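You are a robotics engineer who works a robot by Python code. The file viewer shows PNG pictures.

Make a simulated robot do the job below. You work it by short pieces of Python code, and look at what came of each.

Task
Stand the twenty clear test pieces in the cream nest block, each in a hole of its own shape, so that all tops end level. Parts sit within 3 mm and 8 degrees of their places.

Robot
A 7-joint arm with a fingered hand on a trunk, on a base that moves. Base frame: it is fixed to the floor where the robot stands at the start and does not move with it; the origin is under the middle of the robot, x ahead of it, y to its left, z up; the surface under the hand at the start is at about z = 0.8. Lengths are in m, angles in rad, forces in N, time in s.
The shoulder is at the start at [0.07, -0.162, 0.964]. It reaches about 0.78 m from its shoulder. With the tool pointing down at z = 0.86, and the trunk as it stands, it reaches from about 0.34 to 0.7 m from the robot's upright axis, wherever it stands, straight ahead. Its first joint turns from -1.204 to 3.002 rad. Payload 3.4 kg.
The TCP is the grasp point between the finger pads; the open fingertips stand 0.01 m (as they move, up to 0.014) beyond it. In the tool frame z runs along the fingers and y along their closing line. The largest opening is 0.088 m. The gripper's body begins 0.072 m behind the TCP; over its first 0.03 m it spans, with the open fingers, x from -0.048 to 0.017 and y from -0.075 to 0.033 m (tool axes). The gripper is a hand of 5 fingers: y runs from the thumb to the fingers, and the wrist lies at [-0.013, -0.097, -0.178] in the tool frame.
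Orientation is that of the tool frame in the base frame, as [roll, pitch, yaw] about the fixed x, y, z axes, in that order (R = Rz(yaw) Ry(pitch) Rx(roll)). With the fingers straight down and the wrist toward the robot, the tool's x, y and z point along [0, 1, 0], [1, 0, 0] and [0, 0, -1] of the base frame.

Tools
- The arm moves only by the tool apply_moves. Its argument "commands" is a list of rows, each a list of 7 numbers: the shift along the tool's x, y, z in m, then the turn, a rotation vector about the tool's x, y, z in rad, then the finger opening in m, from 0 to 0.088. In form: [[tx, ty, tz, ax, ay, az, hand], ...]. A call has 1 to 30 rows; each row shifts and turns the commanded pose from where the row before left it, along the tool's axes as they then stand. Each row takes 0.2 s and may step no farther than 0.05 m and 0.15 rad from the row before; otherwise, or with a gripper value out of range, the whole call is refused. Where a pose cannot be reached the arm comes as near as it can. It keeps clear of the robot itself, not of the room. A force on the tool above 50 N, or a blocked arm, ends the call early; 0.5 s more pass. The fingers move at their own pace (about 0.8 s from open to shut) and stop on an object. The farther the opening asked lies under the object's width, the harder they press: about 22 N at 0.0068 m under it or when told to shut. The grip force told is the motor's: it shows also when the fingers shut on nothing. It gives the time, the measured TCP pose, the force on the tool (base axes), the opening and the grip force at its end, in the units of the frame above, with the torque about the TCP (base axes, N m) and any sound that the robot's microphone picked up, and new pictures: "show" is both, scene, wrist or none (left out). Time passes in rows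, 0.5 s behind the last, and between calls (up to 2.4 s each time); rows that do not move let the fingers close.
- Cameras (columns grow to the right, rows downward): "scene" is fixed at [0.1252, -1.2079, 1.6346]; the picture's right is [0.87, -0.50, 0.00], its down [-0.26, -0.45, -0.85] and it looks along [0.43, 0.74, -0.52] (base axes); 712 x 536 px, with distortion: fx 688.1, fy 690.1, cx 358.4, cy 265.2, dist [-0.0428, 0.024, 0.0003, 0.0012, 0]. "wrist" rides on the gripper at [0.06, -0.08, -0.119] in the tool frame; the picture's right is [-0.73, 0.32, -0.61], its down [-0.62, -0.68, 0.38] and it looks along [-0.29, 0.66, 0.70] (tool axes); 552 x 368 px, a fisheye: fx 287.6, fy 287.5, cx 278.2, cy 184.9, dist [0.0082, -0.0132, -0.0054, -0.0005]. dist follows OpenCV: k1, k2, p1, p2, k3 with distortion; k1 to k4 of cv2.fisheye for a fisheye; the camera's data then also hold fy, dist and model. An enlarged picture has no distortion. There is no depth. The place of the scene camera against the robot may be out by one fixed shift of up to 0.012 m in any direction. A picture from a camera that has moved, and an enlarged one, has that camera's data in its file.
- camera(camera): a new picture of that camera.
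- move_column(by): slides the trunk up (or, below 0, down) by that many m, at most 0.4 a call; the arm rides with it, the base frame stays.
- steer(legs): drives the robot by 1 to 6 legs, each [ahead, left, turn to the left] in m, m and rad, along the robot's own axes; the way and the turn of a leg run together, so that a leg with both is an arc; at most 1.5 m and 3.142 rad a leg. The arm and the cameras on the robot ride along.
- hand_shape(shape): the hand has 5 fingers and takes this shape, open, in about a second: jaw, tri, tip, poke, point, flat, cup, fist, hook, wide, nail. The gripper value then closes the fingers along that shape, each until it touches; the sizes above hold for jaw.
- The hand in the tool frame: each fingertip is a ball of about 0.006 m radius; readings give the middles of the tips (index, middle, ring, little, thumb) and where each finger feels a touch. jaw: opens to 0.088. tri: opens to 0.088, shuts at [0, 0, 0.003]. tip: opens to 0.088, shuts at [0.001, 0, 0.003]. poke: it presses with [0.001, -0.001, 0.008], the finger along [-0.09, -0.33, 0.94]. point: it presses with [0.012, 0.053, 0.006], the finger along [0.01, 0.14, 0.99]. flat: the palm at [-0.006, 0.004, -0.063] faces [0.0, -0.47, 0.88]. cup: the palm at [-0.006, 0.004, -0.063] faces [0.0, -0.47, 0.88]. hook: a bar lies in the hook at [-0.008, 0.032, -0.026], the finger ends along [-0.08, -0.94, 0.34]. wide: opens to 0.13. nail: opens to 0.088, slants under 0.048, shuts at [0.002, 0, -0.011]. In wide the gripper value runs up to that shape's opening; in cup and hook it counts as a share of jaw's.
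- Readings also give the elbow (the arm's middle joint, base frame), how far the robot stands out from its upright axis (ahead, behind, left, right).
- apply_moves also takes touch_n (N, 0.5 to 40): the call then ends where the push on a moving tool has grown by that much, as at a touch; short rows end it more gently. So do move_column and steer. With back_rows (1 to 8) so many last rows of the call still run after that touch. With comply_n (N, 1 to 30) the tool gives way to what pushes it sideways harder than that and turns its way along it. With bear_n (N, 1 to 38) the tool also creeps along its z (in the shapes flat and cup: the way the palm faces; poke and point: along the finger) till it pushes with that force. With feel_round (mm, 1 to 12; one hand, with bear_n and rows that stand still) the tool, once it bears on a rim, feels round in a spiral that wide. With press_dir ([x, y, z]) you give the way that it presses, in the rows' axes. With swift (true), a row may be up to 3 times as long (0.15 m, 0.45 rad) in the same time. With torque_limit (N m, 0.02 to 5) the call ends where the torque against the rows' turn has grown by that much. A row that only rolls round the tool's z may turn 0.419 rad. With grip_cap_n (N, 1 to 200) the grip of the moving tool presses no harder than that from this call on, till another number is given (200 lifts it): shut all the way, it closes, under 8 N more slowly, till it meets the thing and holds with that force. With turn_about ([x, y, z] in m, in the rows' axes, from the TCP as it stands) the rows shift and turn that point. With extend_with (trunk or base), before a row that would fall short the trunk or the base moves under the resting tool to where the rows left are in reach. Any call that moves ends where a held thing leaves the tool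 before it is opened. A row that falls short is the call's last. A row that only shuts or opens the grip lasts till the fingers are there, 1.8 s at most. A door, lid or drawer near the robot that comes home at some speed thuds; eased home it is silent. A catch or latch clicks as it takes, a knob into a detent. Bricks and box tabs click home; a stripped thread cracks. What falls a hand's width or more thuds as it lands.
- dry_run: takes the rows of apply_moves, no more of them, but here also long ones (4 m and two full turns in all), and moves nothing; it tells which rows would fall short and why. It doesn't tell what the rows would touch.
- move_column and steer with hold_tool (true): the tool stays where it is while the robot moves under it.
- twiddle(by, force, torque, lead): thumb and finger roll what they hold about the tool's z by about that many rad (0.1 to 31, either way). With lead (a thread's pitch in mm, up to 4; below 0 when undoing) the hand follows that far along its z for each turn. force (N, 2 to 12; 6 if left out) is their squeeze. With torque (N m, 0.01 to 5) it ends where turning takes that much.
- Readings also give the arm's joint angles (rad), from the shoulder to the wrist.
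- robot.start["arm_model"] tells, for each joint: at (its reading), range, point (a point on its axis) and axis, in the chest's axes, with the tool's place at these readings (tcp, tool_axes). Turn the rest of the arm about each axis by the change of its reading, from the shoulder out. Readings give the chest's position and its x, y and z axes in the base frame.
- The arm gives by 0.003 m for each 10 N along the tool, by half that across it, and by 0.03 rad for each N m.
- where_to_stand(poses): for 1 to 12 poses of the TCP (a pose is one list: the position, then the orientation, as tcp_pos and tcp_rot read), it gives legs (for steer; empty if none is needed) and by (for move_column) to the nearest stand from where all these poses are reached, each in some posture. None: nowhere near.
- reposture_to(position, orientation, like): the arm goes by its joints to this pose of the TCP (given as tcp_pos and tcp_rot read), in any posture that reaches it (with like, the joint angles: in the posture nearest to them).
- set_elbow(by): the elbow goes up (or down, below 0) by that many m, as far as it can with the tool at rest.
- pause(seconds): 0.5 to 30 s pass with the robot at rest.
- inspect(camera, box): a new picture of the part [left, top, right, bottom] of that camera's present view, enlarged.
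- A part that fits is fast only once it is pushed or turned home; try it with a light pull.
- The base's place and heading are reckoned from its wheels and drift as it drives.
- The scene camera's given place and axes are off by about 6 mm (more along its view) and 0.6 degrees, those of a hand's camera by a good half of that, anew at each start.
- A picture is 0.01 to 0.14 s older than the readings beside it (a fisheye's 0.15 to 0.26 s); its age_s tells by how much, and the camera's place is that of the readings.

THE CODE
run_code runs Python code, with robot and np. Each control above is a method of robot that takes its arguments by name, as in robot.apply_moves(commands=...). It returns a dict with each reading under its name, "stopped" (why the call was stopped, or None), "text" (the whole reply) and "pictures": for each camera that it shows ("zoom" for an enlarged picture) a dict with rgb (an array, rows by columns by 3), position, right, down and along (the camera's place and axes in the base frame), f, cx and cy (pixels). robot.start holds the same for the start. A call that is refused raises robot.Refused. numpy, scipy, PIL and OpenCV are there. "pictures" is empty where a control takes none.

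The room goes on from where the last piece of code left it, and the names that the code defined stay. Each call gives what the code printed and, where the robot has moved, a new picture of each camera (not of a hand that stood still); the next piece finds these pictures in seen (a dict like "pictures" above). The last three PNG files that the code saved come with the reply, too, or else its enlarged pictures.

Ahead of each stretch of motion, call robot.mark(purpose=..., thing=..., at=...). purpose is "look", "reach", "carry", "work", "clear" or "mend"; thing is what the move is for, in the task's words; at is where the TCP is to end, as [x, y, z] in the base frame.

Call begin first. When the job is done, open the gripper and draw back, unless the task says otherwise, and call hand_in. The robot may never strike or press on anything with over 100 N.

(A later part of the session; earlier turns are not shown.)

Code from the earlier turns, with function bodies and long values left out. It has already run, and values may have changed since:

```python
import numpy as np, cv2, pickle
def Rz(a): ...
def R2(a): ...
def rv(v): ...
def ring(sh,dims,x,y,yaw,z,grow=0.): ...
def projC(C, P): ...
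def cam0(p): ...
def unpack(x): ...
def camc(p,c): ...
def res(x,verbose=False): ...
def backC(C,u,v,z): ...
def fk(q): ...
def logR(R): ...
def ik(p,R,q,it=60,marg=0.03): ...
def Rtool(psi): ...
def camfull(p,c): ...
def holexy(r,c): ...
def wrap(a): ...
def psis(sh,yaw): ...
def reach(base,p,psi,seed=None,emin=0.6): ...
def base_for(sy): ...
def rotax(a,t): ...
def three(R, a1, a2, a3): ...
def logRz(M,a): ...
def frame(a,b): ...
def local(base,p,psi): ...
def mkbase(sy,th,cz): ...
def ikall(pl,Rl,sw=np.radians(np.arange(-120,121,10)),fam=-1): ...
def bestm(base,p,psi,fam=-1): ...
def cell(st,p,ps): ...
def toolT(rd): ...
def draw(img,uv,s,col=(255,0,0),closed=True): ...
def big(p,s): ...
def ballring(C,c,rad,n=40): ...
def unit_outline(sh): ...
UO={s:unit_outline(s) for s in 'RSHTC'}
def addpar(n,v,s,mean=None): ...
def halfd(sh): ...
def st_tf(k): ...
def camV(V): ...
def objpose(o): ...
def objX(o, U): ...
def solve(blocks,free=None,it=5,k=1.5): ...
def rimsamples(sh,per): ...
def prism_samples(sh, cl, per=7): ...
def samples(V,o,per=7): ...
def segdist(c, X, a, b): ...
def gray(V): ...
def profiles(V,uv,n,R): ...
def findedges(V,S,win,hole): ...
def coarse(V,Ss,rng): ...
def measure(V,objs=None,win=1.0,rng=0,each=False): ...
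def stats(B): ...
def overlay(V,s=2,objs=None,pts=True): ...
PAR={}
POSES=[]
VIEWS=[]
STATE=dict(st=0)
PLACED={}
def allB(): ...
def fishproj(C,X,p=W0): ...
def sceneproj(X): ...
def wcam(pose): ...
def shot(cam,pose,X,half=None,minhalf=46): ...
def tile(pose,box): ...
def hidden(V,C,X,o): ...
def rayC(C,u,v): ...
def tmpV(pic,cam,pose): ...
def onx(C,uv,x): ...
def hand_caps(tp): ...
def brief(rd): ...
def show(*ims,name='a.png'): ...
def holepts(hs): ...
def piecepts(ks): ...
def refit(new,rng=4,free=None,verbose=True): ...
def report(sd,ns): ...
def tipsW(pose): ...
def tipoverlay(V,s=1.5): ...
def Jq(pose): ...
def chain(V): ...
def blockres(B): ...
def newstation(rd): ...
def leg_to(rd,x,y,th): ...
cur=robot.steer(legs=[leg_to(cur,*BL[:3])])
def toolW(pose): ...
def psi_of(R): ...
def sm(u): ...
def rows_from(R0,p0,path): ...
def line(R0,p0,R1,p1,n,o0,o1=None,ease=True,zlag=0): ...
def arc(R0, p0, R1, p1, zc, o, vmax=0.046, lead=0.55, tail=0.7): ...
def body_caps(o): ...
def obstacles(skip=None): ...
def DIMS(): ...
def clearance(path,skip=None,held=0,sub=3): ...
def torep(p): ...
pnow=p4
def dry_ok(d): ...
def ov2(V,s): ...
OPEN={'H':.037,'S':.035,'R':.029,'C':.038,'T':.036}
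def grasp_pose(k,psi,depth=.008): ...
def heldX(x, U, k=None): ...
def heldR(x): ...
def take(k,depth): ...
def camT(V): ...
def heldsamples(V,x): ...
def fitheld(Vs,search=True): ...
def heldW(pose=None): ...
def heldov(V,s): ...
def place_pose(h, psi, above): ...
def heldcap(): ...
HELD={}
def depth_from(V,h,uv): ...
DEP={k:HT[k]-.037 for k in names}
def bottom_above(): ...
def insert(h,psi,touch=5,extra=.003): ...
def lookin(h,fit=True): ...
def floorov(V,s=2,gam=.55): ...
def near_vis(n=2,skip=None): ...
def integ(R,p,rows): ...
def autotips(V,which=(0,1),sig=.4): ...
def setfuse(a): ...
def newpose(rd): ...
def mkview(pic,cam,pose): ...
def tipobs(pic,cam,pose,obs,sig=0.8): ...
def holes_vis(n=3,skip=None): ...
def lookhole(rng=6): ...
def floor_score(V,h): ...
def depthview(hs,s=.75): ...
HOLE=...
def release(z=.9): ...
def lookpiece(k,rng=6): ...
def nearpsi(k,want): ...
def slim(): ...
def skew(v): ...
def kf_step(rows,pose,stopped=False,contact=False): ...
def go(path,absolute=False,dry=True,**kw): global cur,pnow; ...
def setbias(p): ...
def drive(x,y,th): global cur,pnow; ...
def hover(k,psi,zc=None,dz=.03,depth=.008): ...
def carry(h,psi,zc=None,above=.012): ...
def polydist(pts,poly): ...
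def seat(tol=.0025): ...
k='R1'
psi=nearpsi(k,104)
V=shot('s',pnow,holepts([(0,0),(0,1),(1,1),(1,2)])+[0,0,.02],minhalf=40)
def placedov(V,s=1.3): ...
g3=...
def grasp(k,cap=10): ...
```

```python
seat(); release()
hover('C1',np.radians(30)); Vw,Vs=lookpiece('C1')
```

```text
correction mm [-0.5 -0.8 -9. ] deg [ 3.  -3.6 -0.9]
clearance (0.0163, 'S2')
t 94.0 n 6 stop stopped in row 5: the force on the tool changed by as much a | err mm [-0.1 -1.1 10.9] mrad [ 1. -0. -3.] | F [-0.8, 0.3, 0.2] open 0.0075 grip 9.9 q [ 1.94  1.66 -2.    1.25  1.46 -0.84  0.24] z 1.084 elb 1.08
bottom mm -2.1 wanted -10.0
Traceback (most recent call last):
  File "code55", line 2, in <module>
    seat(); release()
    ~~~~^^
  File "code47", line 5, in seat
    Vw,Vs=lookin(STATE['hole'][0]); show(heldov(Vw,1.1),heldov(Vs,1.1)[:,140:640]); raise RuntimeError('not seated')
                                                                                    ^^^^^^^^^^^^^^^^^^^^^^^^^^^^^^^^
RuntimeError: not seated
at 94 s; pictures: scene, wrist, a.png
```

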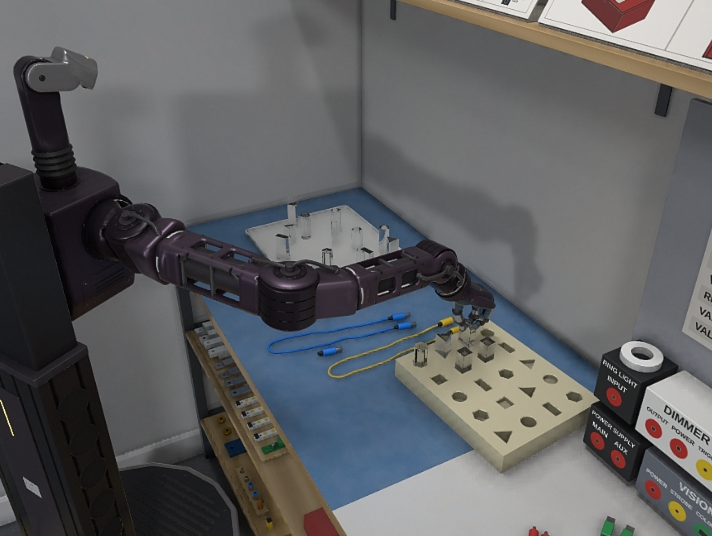

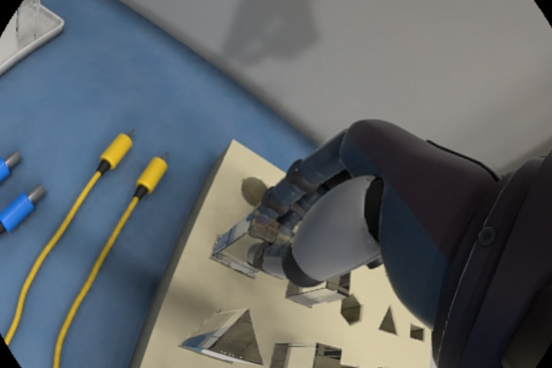

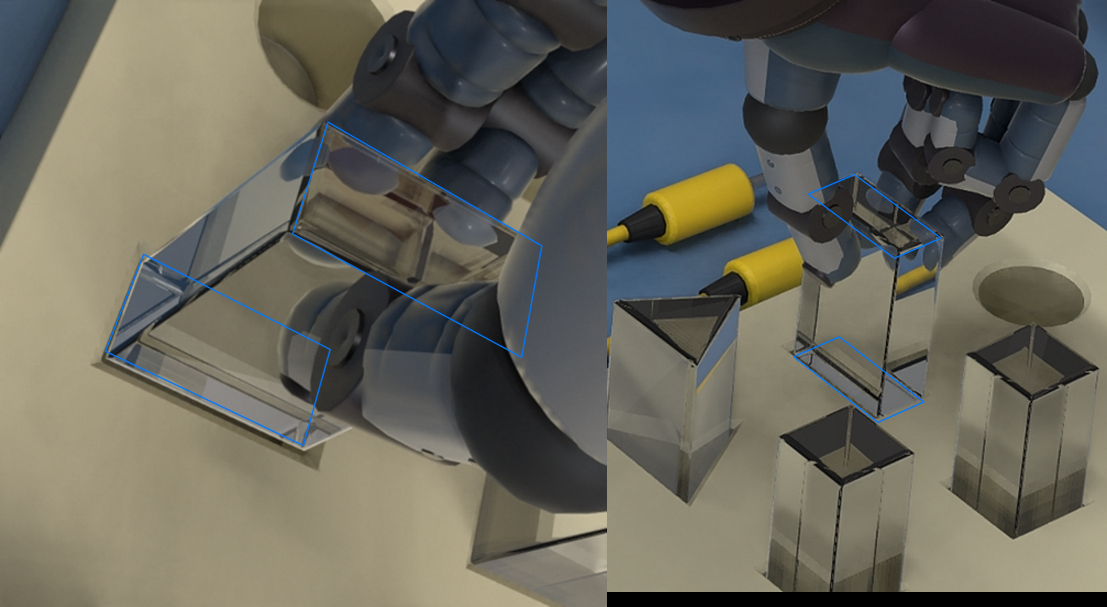

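```python
def state_vs_hole():
    h=STATE['hole'][0]; b,t=heldW(); xy=objpose(h)[1]; print('bottom mm',np.round((b.mean(0)-np.r_[xy,PAR['blk'][3]])*1e3,1),'top mm',np.round((t.mean(0)[:2]-xy)*1e3,1))
Vw,Vs=lookhole(rng=3,wide=1); state_vs_hole()
show(big(Vw['pic'],1.4),big(Vs['pic'],1.4)[:,200:800],name='b.png')
```

```text
shifts [(array([0.5, 2. ]), np.float64(4.4)), (array([0.5, 1.8]), np.float64(6.5)), (array([0.3, 1.4]), np.float64(4.0)), (array([0.2, 1.4]), np.float64(4.1))]
[(10, 0.022), (23, 0.04), (43, 0.031), (84, 0.02)]
held xy,top mm [-0.4 -1.4 -5.5] tilt,yaw deg [ 3.9 -3.7  8.2] fit [(54, 0.06), (57, 0.25)]
to do mm [-1.8 -0.3  6.8] deg [ 0.4 -2.6 -0.2] pn [0.9 1.1 0.6 0.2 0.5 0.3]
bottom mm [-0.1  0.1 -2.7] top mm [2.  0.4]
at 94 s; pictures: a.png, b.png
```

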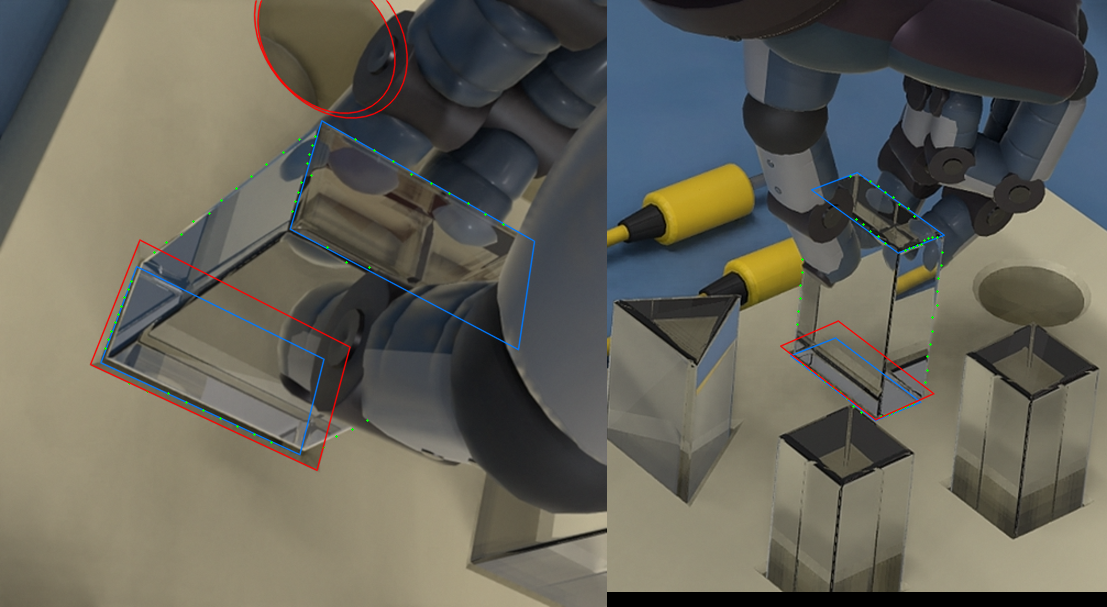

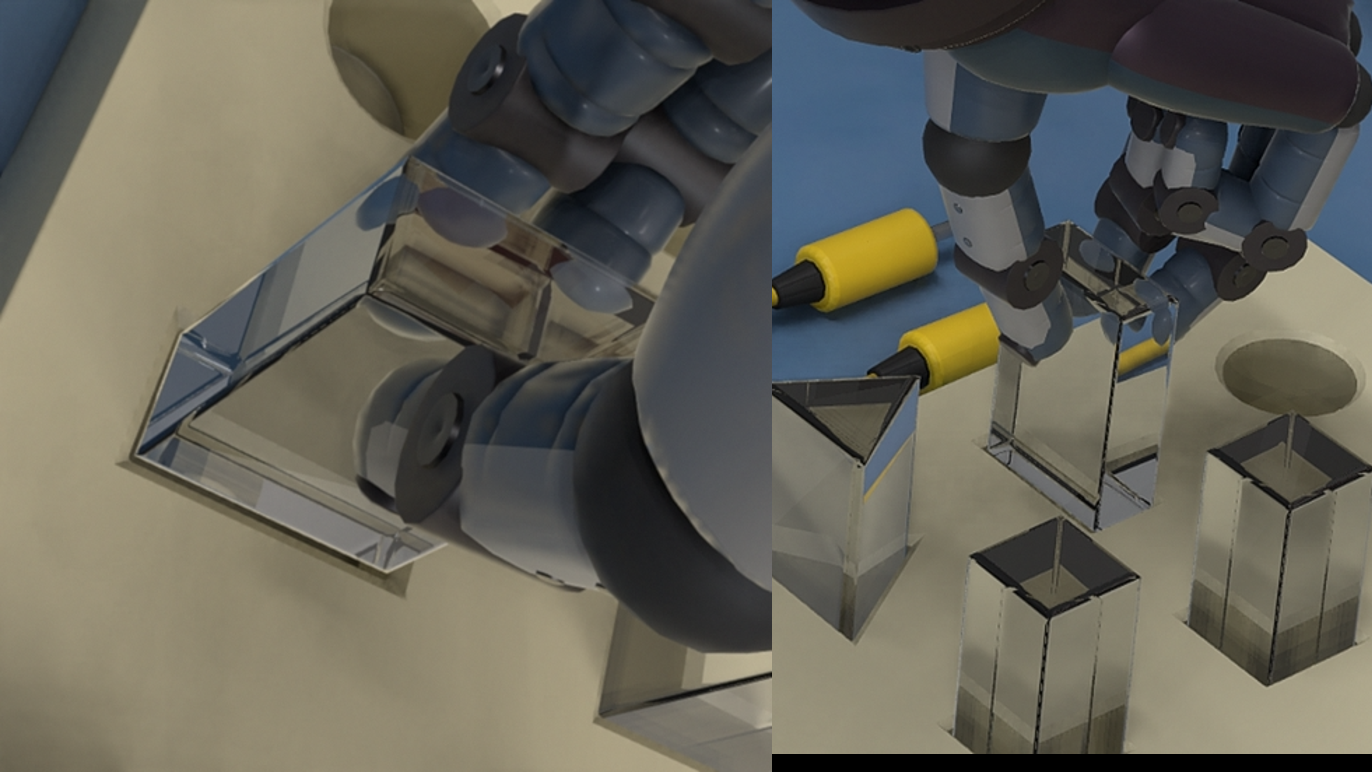

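```python
def goon(touch=7,extra=.003):
    h,psi=STATE['hole']; k=HELD['k']; R0,p0=toolW(pnow); b=bottom_above(); R1,pa=place_pose(h,psi,b-.0005); tot=b-.0005+DEP[k]+extra; n=int(np.ceil(tot/.005))
    path=[(R1,pa,0.)]+[(R1,pa-[0,0,tot*i/n],0.) for i in range(1,n+1)]; go(path,touch_n=touch); print('bottom mm',round(bottom_above()*1e3,1),'wanted',-round(DEP[k]*1e3,1))
goon(extra=.0035)
Vw,Vs=lookin(STATE['hole'][0]); show(heldov(Vw,1.0),placedov(Vs,1.0)[:,140:640])
```

```text
t 95.1 n 4 stop  | err mm [ 0.  -1.1  4.3] mrad [-1. -5.  3.] | F [-0.9, -0.9, 4.6] open 0.0076 grip 9.9 q [ 1.92  1.69 -2.02  1.3   1.44 -0.75  0.27] z 1.084 elb 1.07
bottom mm -9.2 wanted -10.0
at 95 s; pictures: scene, wrist, a.png
```

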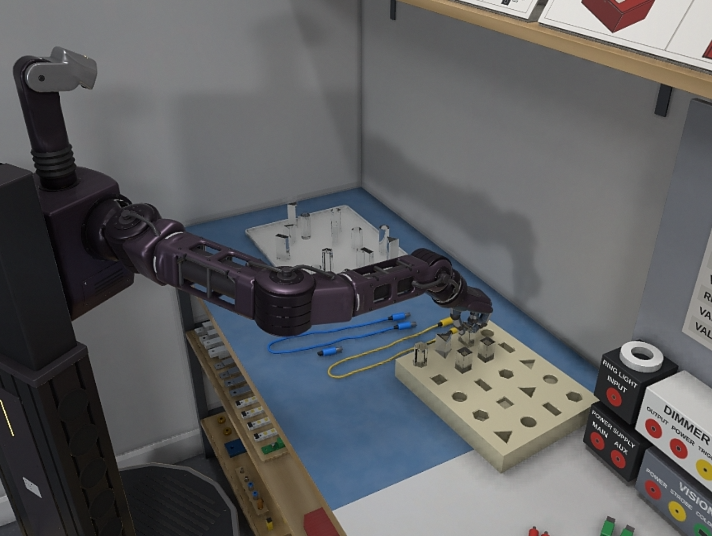

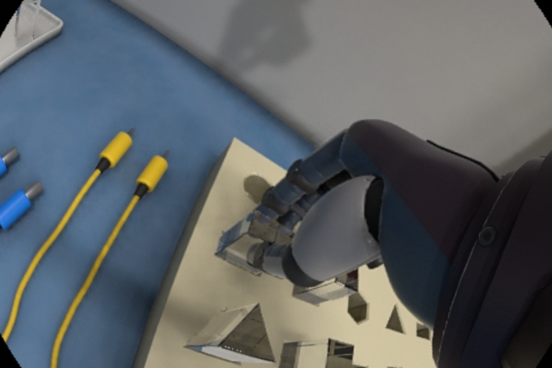

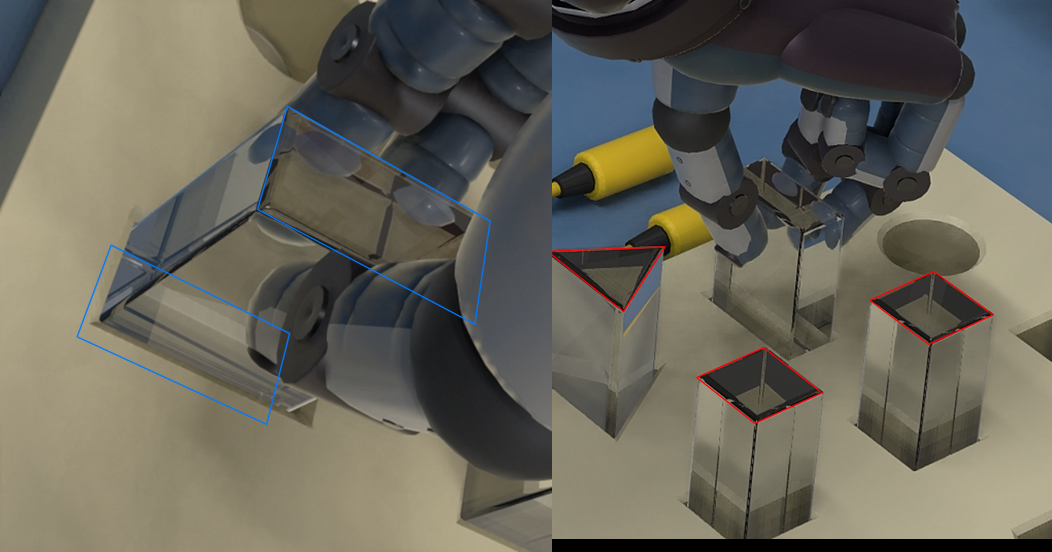

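```python
def seat(tol=.003):
    insert(*STATE['hole'],touch=7); k=HELD['k']; ok=abs(bottom_above()+DEP[k])<tol
    if not ok:
        Vw,Vs=lookin(STATE['hole'][0]); show(heldov(Vw,1.1),heldov(Vs,1.1)[:,140:640]); raise RuntimeError('not seated')
def checktop(h,name='b.png',s=.8):
    V=shot('s',pnow,holepts([h])+[0,0,.025],minhalf=34); VIEWS.pop(); show(placedov(V,s)[60:-40,100:-100],name=name)
release()
hover('C1',np.radians(30)); Vw,Vs=lookpiece('C1'); checktop((0,2))
```

```text
release clearance (0.0128, 'T3')
t 97.7 n 3 stop  | err mm [ 0.4 -0.2 -4.4] mrad [ 1.  4. -0.] | F [0.3, 0.6, 0.2] open 0.0256 grip 0.1 q [ 1.94  1.7  -1.94  1.3   1.42 -0.84  0.25] z 1.084 elb 1.07
clearance path (0.0158, 'C1') grasp (0.0074, 'T2')
t 102.5 n 19 stop  | err mm [1.1 0.3 0.6] mrad [-1.  4. -5.] | F [0.4, -0.2, -0.8] open 0.0371 grip 0.1 q [ 1.72  0.52 -1.88  1.44  1.16 -0.98  1.08] z 1.085 elb 1.12
tips [(0, [-0.7, -0.4], 34), (1, [0.3, -0.4], 32)]
shifts [(array([ 0.4, -0.5]), np.float64(4.4)), (array([ 0.5, -0.3]), np.float64(7.2)), (array([ 0.4, -0.3]), np.float64(6.2))]
[(80, 0.111), (57, 0.082), (46, 0.041)]
C1 in tool mm [ 0.4  0.5 22.5] pn [-0.3 -0.1 -0.1 -0.2  2.5  0.1]
at 103 s; pictures: scene, wrist, a.png, b.png
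```

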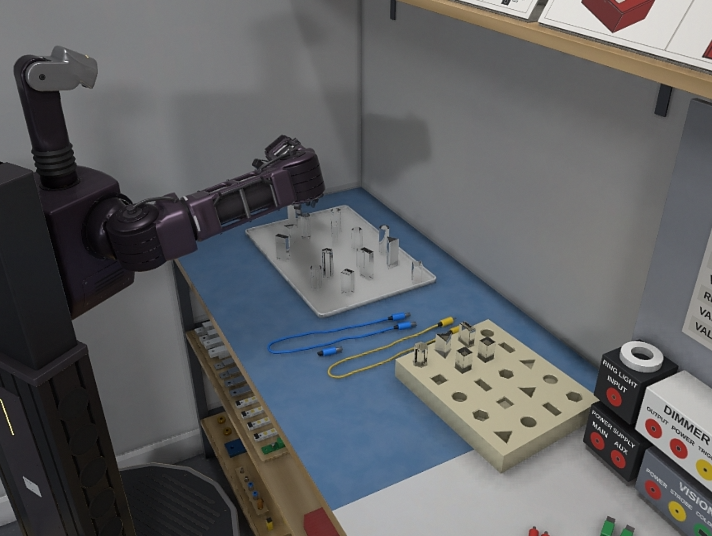

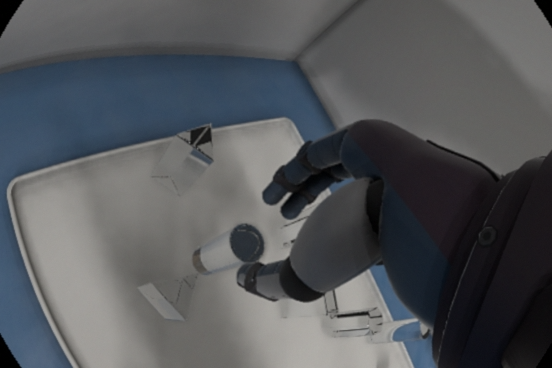

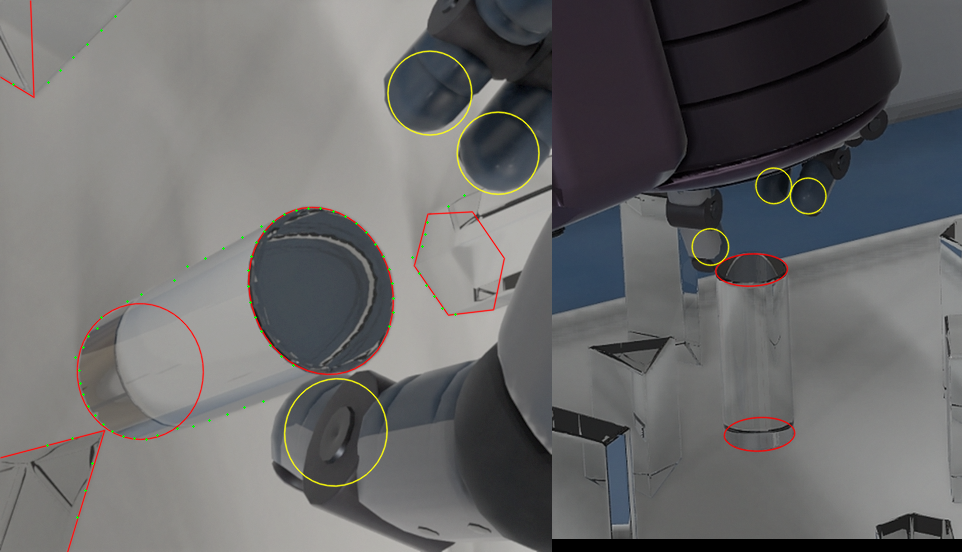

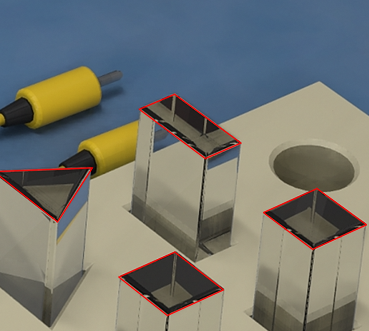

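```python
Vg=grasp('C1'); carry(HOLE['C1'],np.radians(-15)); Vw,Vs=lookhole()
print([cur['fingertips'][i] for i in (0,1,4)],cur.get('touch'))
show(*depthview([(1,3)],s=.65),name='b.png')
```

```text
t 105.1 n 6 stop  | err mm [-0.4  0.6 -2. ] mrad [ 4. -5.  6.] | F [0.9, 0.1, -0.8] open 0.0206 grip 10.3 q [ 1.66  0.52 -1.89  1.44  1.08 -0.94  1.13] z 1.085 elb 1.10
tips [[0.007, 0.0162, 0.0038], [-0.0069, 0.0163, 0.003], [0.0001, -0.0151, 0.0015]] [[0.0048, 0.0123, 0.0029], [-0.0055, 0.012, 0.0025], None, None, [-0.0003, -0.0101, 0.0016]]
held xy,top mm [ 0.3  0.9 -8.5] tilt,yaw deg [-0.1 -0.1 -0. ] fit [(61, 0.1)]
carry clearance (0.0126, 'R4') psi -15.0
t 110.1 n 22 stop  | err mm [-1.5  0.6 -1. ] mrad [ 2. -4. -4.] | F [-0.3, -0.2, -0.5] open 0.0195 grip 9.8 q [ 1.82  1.43 -1.9   1.    1.4  -0.92  0.4 ] z 1.087 elb 1.09
shifts [(array([-0.1,  1.1]), np.float64(4.6)), (array([0.1, 1.1]), np.float64(5.9)), (array([0.2, 1.2]), np.float64(6.6)), (array([0.1, 1.3]), np.float64(6.8))]
[(21, 0.026), (75, 0.017), (34, 0.031), (117, 0.024)]
held xy,top mm [ 0.1  1.6 -9.7] tilt,yaw deg [ 1.3  0.3 -0. ] fit [(63, 0.11), (61, 0.17)]
to do mm [-0.2 -0.4 -8.3] deg [-1.  -1.1  0.1] pn [ 0.8  0.2  0.2  0.8 -0.3  1.2]
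[[0.0075, 0.0155, 0.0029], [-0.0073, 0.015, 0.0031], [0.0001, -0.0139, 0.0015]] [[0.0062, 0.0118, 0.0025], [-0.0058, 0.0122, 0.0035], None, None, [-0.0008, -0.0105, 0.0019]]
(1, 3) R {10: (8, 1.9), 18: (8, 0.9), 26: (7, 0.3), 34: (4, 0.4)}
at 110 s; pictures: scene, wrist, a.png, b.png
```

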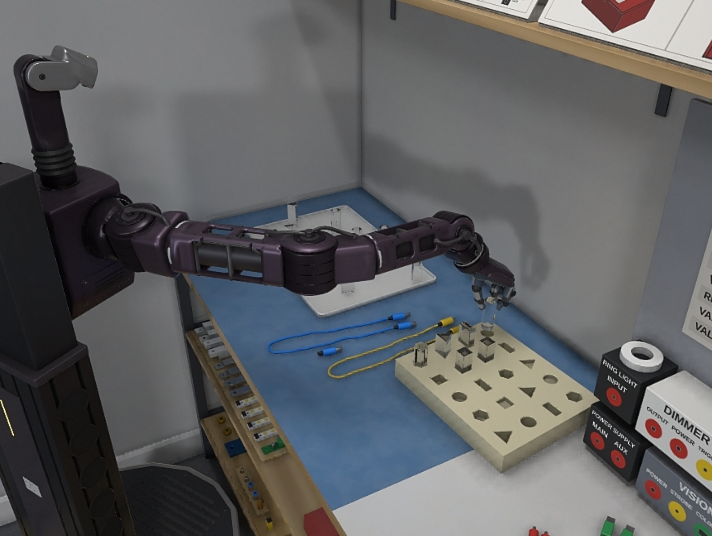

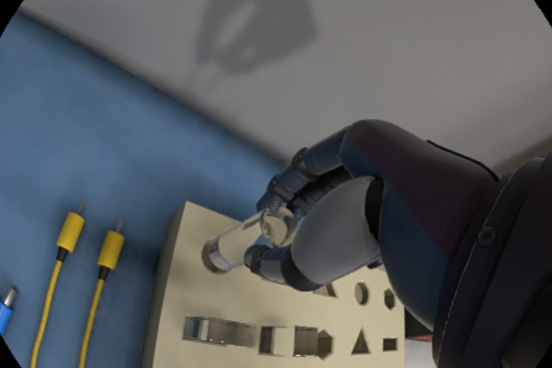

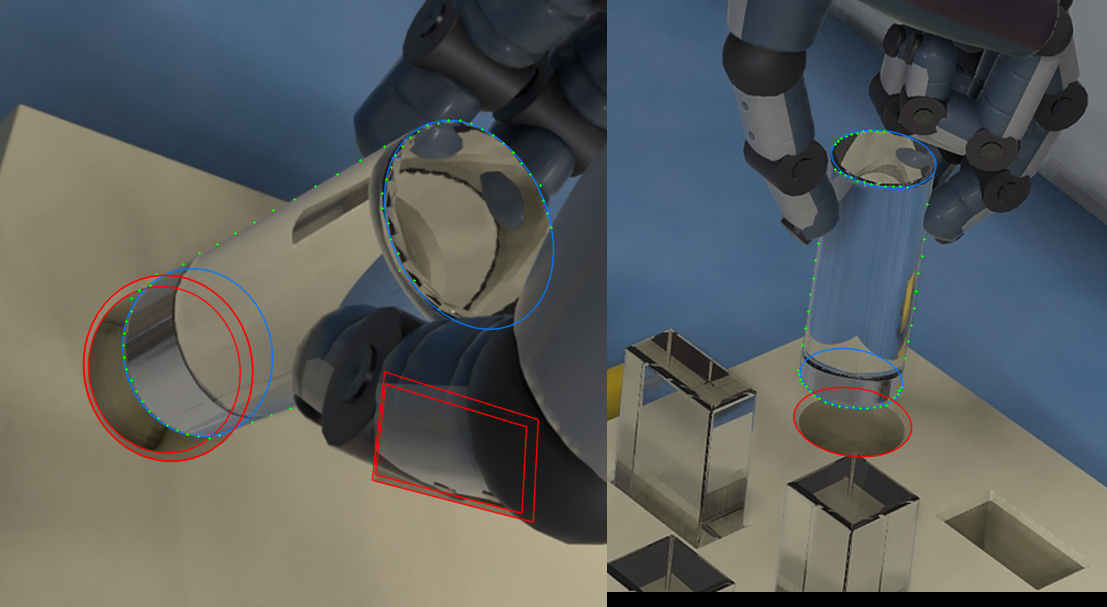

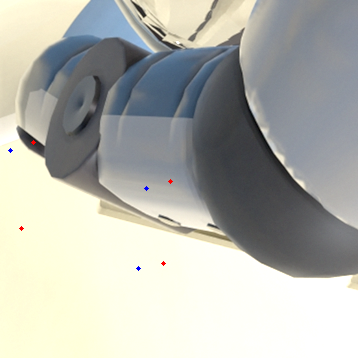

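```python
seat(); release()
ims=depthview([(1,3),(4,2)],s=.65); show(*ims,name='c.png')
hover('S4',nearpsi('S4',24)); Vw,Vs=lookpiece('S4'); checktop((0,3))
```

```text
correction mm [-0.2 -0.4 -8.3] deg [-1.  -1.1  0.1]
clearance (0.0214, 'R1')
t 112.4 n 9 stop  | err mm [-0.1 -0.1  2.4] mrad [-2. -3.  1.] | F [-0.7, 0.8, 5.2] open 0.0191 grip 10.2 q [ 1.71  1.43 -1.93  1.02  1.41 -0.77  0.47] z 1.086 elb 1.09
bottom mm -26.6 wanted -26.0
release clearance (0.015, 'R1')
t 115.6 n 3 stop  | err mm [-0.5 -0.3 -0.5] mrad [-2.  3. -1.] | F [-0.2, 0.2, 0.5] open 0.0335 grip 0.1 q [ 1.78  1.44 -1.87  1.04  1.36 -0.88  0.44] z 1.088 elb 1.09
(1, 3) R {10: None, 18: None, 26: None, 34: None}
(4, 2) R {10: (21, 0.4), 18: (14, 42.0), 26: None, 34: None}
clearance path (0.0158, 'S4') grasp (0.0243, 'R4')
t 118.5 n 12 stop  | err mm [-0.4 -0.1 -0. ] mrad [ 3.  3. -1.] | F [-0.3, -0.5, 0.3] open 0.0350 grip 0.0 q [ 1.63  1.41 -1.74  2.06  1.05 -1.01  0.87] z 1.087 elb 1.09
tips [(0, [0.2, -0.3], 34), (1, [-0.1, -0.4], 30)]
shifts [(array([0.2, 0. ]), np.float64(4.7)), (array([-0.1, -0.1]), np.float64(5.5)), (array([-0.1, -0.1]), np.float64(5.3))]
[(50, 0.074), (82, 0.073), (77, 0.05)]
S4 in tool mm [ 0.2  0.9 21.8] pn [ 0.  -0.2 -0.2  0.3 -0.2  0.3]
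at 119 s; pictures: scene, wrist, c.png, a.png, b.png
```

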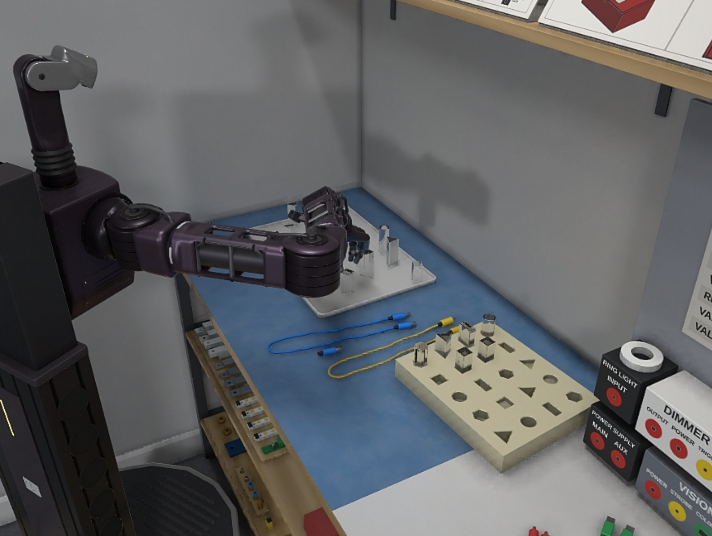

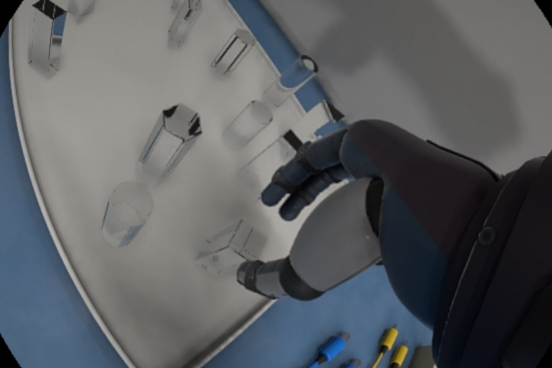

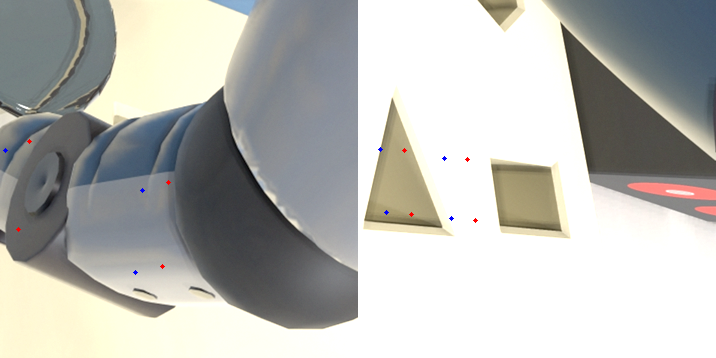

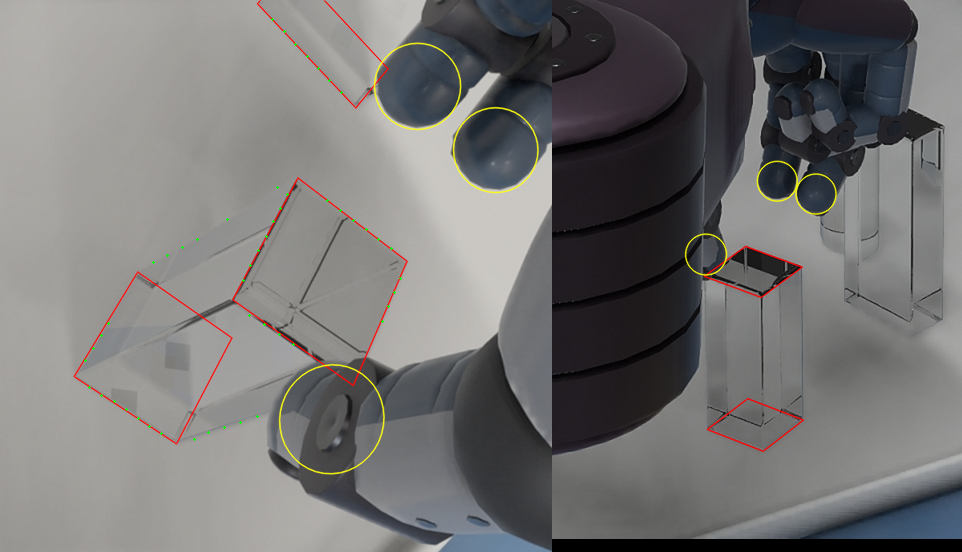

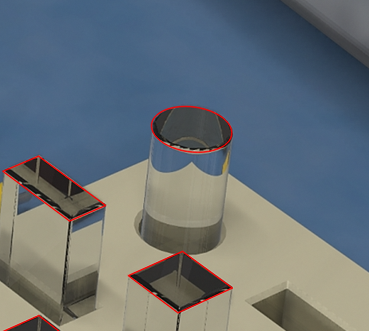

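```python
Vg=grasp('S4'); carry(HOLE['S4'],np.radians(3)); Vw,Vs=lookhole()
```

```text
t 121.0 n 6 stop  | err mm [-0.3  0.8  0.6] mrad [ 0. -3.  5.] | F [-0.5, 0.5, 0.8] open 0.0168 grip 9.9 q [ 1.56  1.4  -1.76  2.05  0.96 -0.94  0.92] z 1.087 elb 1.08
tips [[0.0068, 0.0143, 0.0036], [-0.0067, 0.0154, 0.0031], [0.0, -0.0144, 0.0018]] [[0.0074, 0.0097, 0.0027], [-0.0079, 0.0112, 0.0029], None, None, [0.0002, -0.0098, 0.0021]]
held xy,top mm [ 0.2 -1.5 -8.3] tilt,yaw deg [ 0.3 -0.6  2.1] fit [(54, 0.04)]
carry clearance (0.0105, 'H3') psi 0.9
t 124.7 n 16 stop  | err mm [-0.7 -0.3 -0.4] mrad [ 2.  1. -2.] | F [0.9, 0.3, 0.2] open 0.0158 grip 10.0 q [ 1.78  2.01 -1.68  1.49  1.51 -1.   -0.04] z 1.085 elb 1.06
shifts [(array([-0.2,  0.5]), np.float64(5.8)), (array([-0.2,  0.5]), np.float64(7.4)), (array([-0.2,  0.5]), np.float64(7.3)), (array([-0.3,  0.5]), np.float64(7.8))]
[(34, 0.038), (43, 0.042), (85, 0.022), (70, 0.014)]
held xy,top mm [-0.2 -0.6 -8.6] tilt,yaw deg [-0.4 -1.1  2.3] fit [(54, 0.07), (51, 0.19)]
to do mm [-0.6  0.5 -8.2] deg [ 0.3  0.7 -0.2] pn [ 0.3  0.1  0.2  0.3 -0.8  0.4]
at 125 s; pictures: scene, wrist, a.png
```

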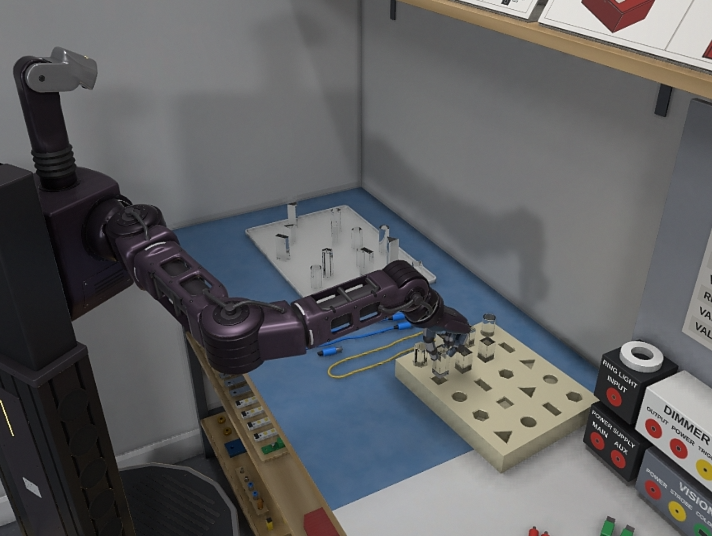

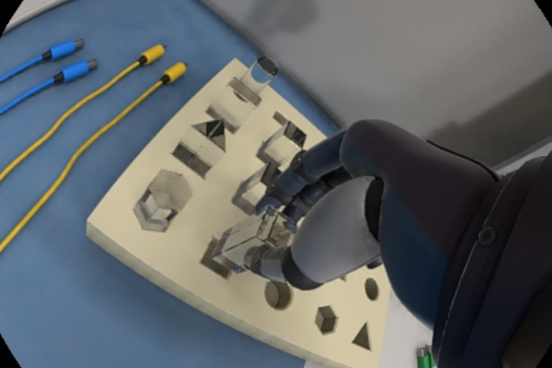

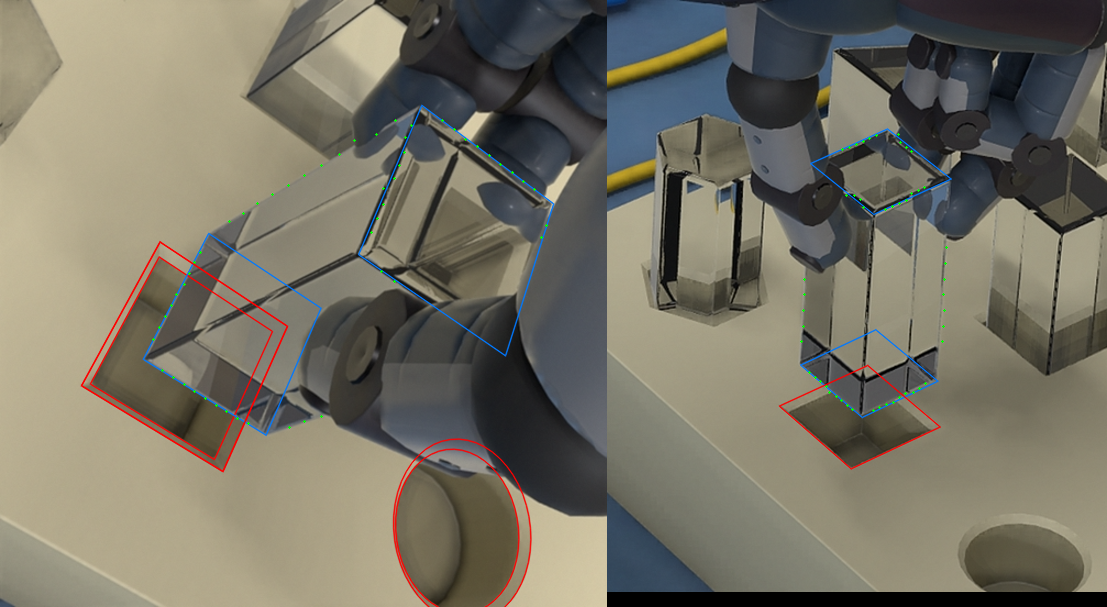

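```python
seat(); release()
hover('H4',nearpsi('H4',38)); Vw,Vs=lookpiece('H4'); checktop((1,0))
```

```text
correction mm [-0.6  0.5 -8.2] deg [ 0.3  0.7 -0.2]
clearance (0.0148, 'S1')
t 126.8 n 7 stop  | err mm [0.4 0.6 2.6] mrad [-1. -8.  4.] | F [0.4, -1.5, 5.3] open 0.0157 grip 10.4 q [ 1.84  2.01 -1.82  1.48  1.51 -0.91 -0.06] z 1.089 elb 1.05
bottom mm -18.4 wanted -18.0
release clearance (0.0047, 'S1')
t 129.8 n 3 stop  | err mm [ 0.4  0.  -3. ] mrad [-0.  2. -1.] | F [-0.3, 0.2, 0.2] open 0.0297 grip 0.1 q [ 1.82  2.   -1.71  1.49  1.51 -1.   -0.05] z 1.089 elb 1.06
clearance path (0.0158, 'H4') grasp (0.0082, 'C4')
t 134.0 n 15 stop  | err mm [-0.2  0.5 -1.3] mrad [-1.  6.  0.] | F [0.6, 0.4, 0.2] open 0.0360 grip 0.1 q [ 1.71  1.22 -1.78  2.01  1.15 -0.97  0.77] z 1.088 elb 1.10
tips [(0, [-0.1, -0.9], 34), (1, [-0.3, 0.1], 31)]
shifts [(array([-0.7, -0.4]), np.float64(4.3)), (array([-1.3, -0.1]), np.float64(4.4)), (array([-1. , -0.1]), np.float64(4.5))]
[(69, 0.092), (77, 0.07), (121, 0.086)]
H4 in tool mm [ 0.7  0.1 21.3] pn [ 0.7 -0.6  0.5  0.2 -0.2 -0.2]
at 134 s; pictures: scene, wrist, a.png, b.png
```

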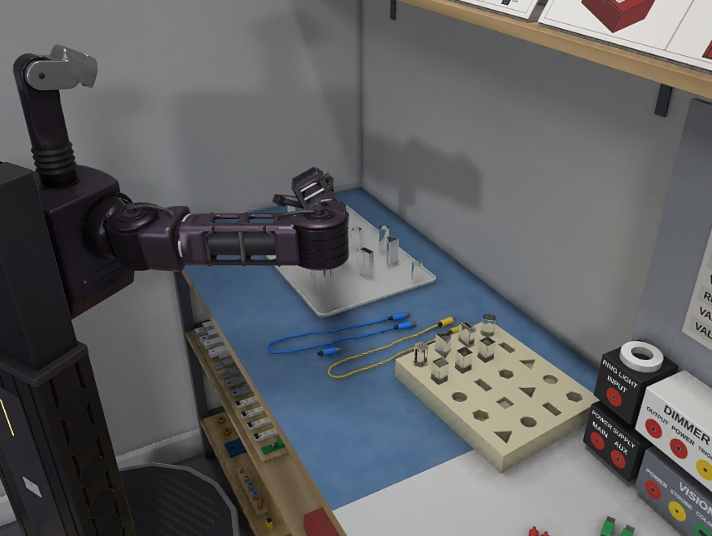

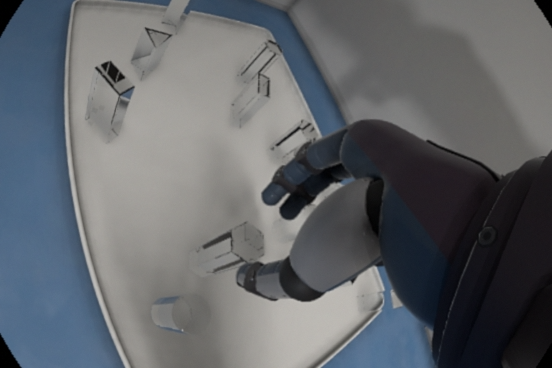

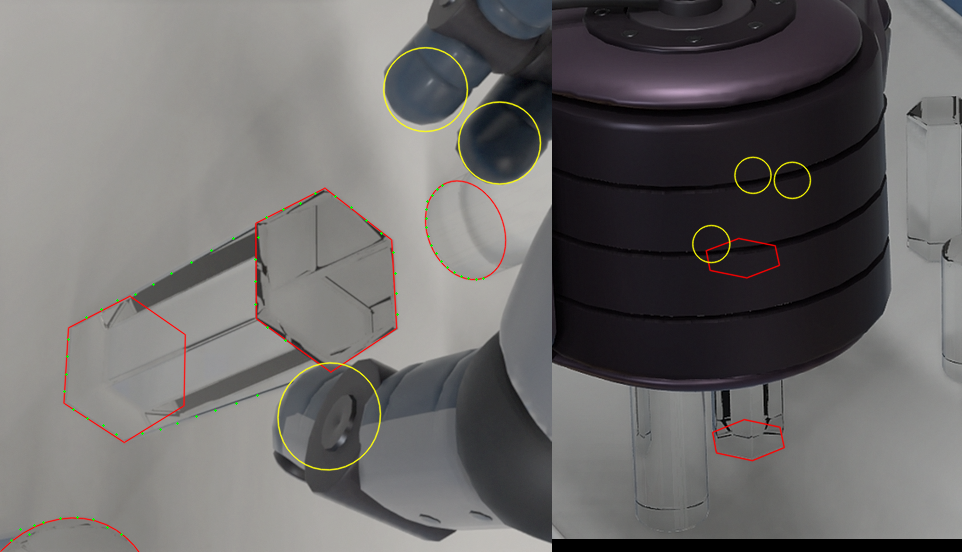

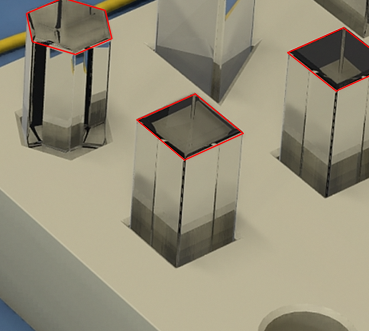

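```python
Vg=grasp('H4'); carry(HOLE['H4'],np.radians(-27)); Vw,Vs=lookhole(wide=1.8)
show(*depthview([(1,3),(4,2)],s=.65),name='b.png')
```

```text
t 136.6 n 6 stop  | err mm [ 0.4  0.1 -0.4] mrad [ 2. -4.  2.] | F [0.4, 0.2, 0.0] open 0.0188 grip 9.7 q [ 1.64  1.22 -1.8   2.01  1.05 -0.91  0.82] z 1.088 elb 1.09
tips [[0.0066, 0.0149, 0.0034], [-0.0065, 0.0152, 0.0031], [0.0009, -0.0156, 0.0023]] [[0.0059, 0.0118, 0.0026], [-0.0075, 0.0111, 0.0021], None, None, [0.0006, -0.0122, 0.0015]]
held xy,top mm [-0.3  0.5 -7.7] tilt,yaw deg [ 0.9 -0.3 -1.7] fit [(51, 0.12)]
carry clearance (0.0105, 'S2') psi -25.2
t 141.7 n 20 stop  | err mm [ 0.8 -0.  -0.1] mrad [ 0. -4.  5.] | F [0.5, 0.3, 0.2] open 0.0176 grip 6.7 q [ 1.56  1.57 -1.54  0.87  1.39 -0.94  0.28] z 1.088 elb 1.09
shifts [(array([ 0.1, -1. ]), np.float64(4.7)), (array([ 0.3, -0.7]), np.float64(7.6)), (array([ 0.1, -0.9]), np.float64(8.7)), (array([ 0.3, -1.1]), np.float64(7.0))]
[(28, 0.043), (35, 0.011), (28, 0.058), (28, 0.048)]
held xy,top mm [-0.7  0.1 -9.6] tilt,yaw deg [ 0.7  0.6 -2.2] fit [(47, 0.16), (51, 0.21)]
to do mm [ 0.3  0.4 -8.9] deg [-0.8  0.8  0.2] pn [-0.5 -0.2 -0.8  0.   0.3 -1.1]
(1, 3) R {10: (25, 0.3), 18: (20, 0.3), 26: (15, 7.5), 34: None}
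(4, 2) R {10: None, 18: None, 26: None, 34: None}
at 142 s; pictures: scene, wrist, a.png, b.png
```

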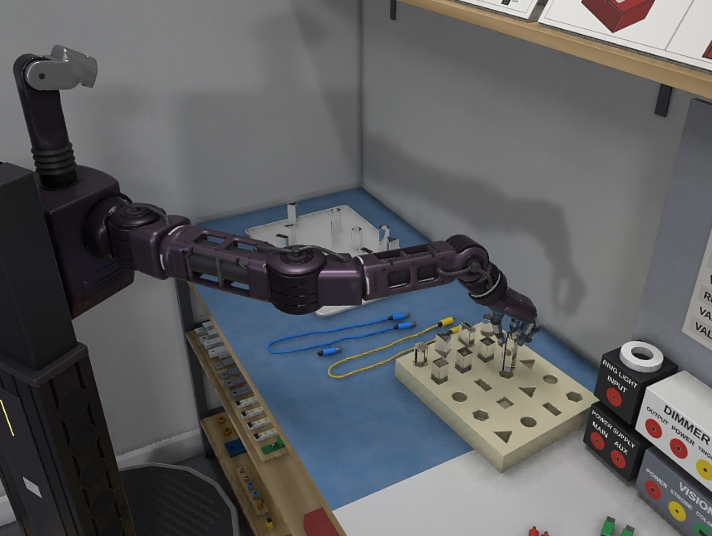

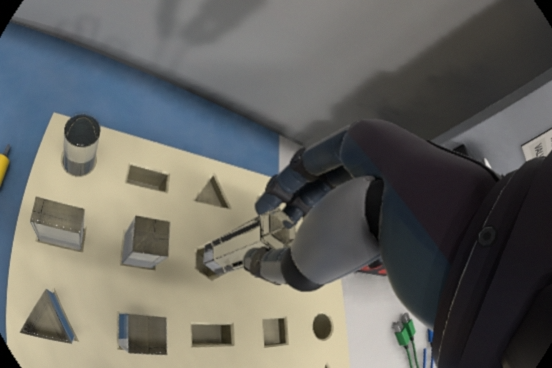

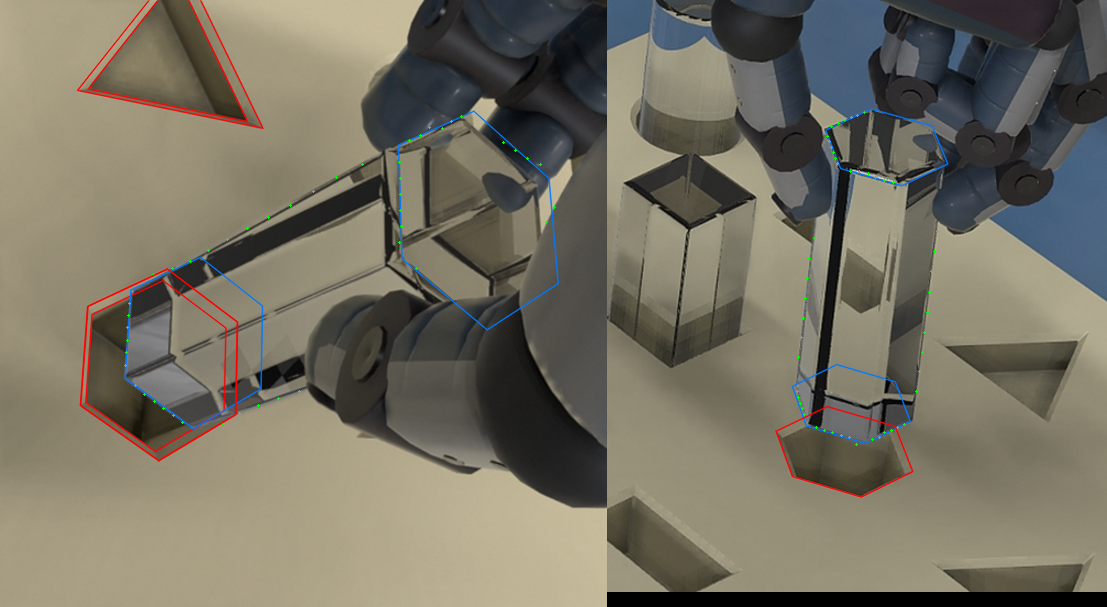

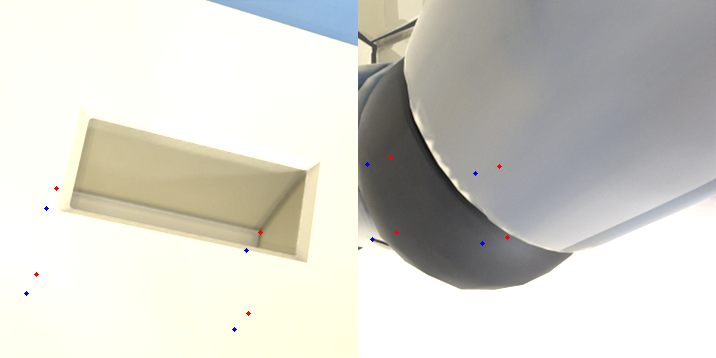

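```python
HOLE.update(R2=(1,3),R4=(4,2))
HELD['x']=np.array([-.0003,.0003,-.0078,0,0,-.03]); HELD['x0']=HELD['x'].copy(); fitheld([Vw]); xa=HELD['x'].copy(); state_vs_hole(); ia=heldov(Vw,1.3); ib=heldov(Vs,1.3)
fitheld([Vw,Vs],search=False); state_vs_hole()
show(ia,ib[:,200:750])
```

```text
held xy,top mm [-0.6  0.1 -7.5] tilt,yaw deg [ 0.  -0.1 -2.4] fit [(50, 0.1)]
bottom mm [ 0.9 -0.5 10.8] top mm [-0.5 -0.3]
held xy,top mm [-0.5 -0.2 -7.8] tilt,yaw deg [-0.1 -0.1 -2.4] fit [(50, 0.11), (34, 0.1)]
bottom mm [ 0.9 -0.4 11.1] top mm [-0.6 -0.1]
at 142 s; pictures: a.png
```

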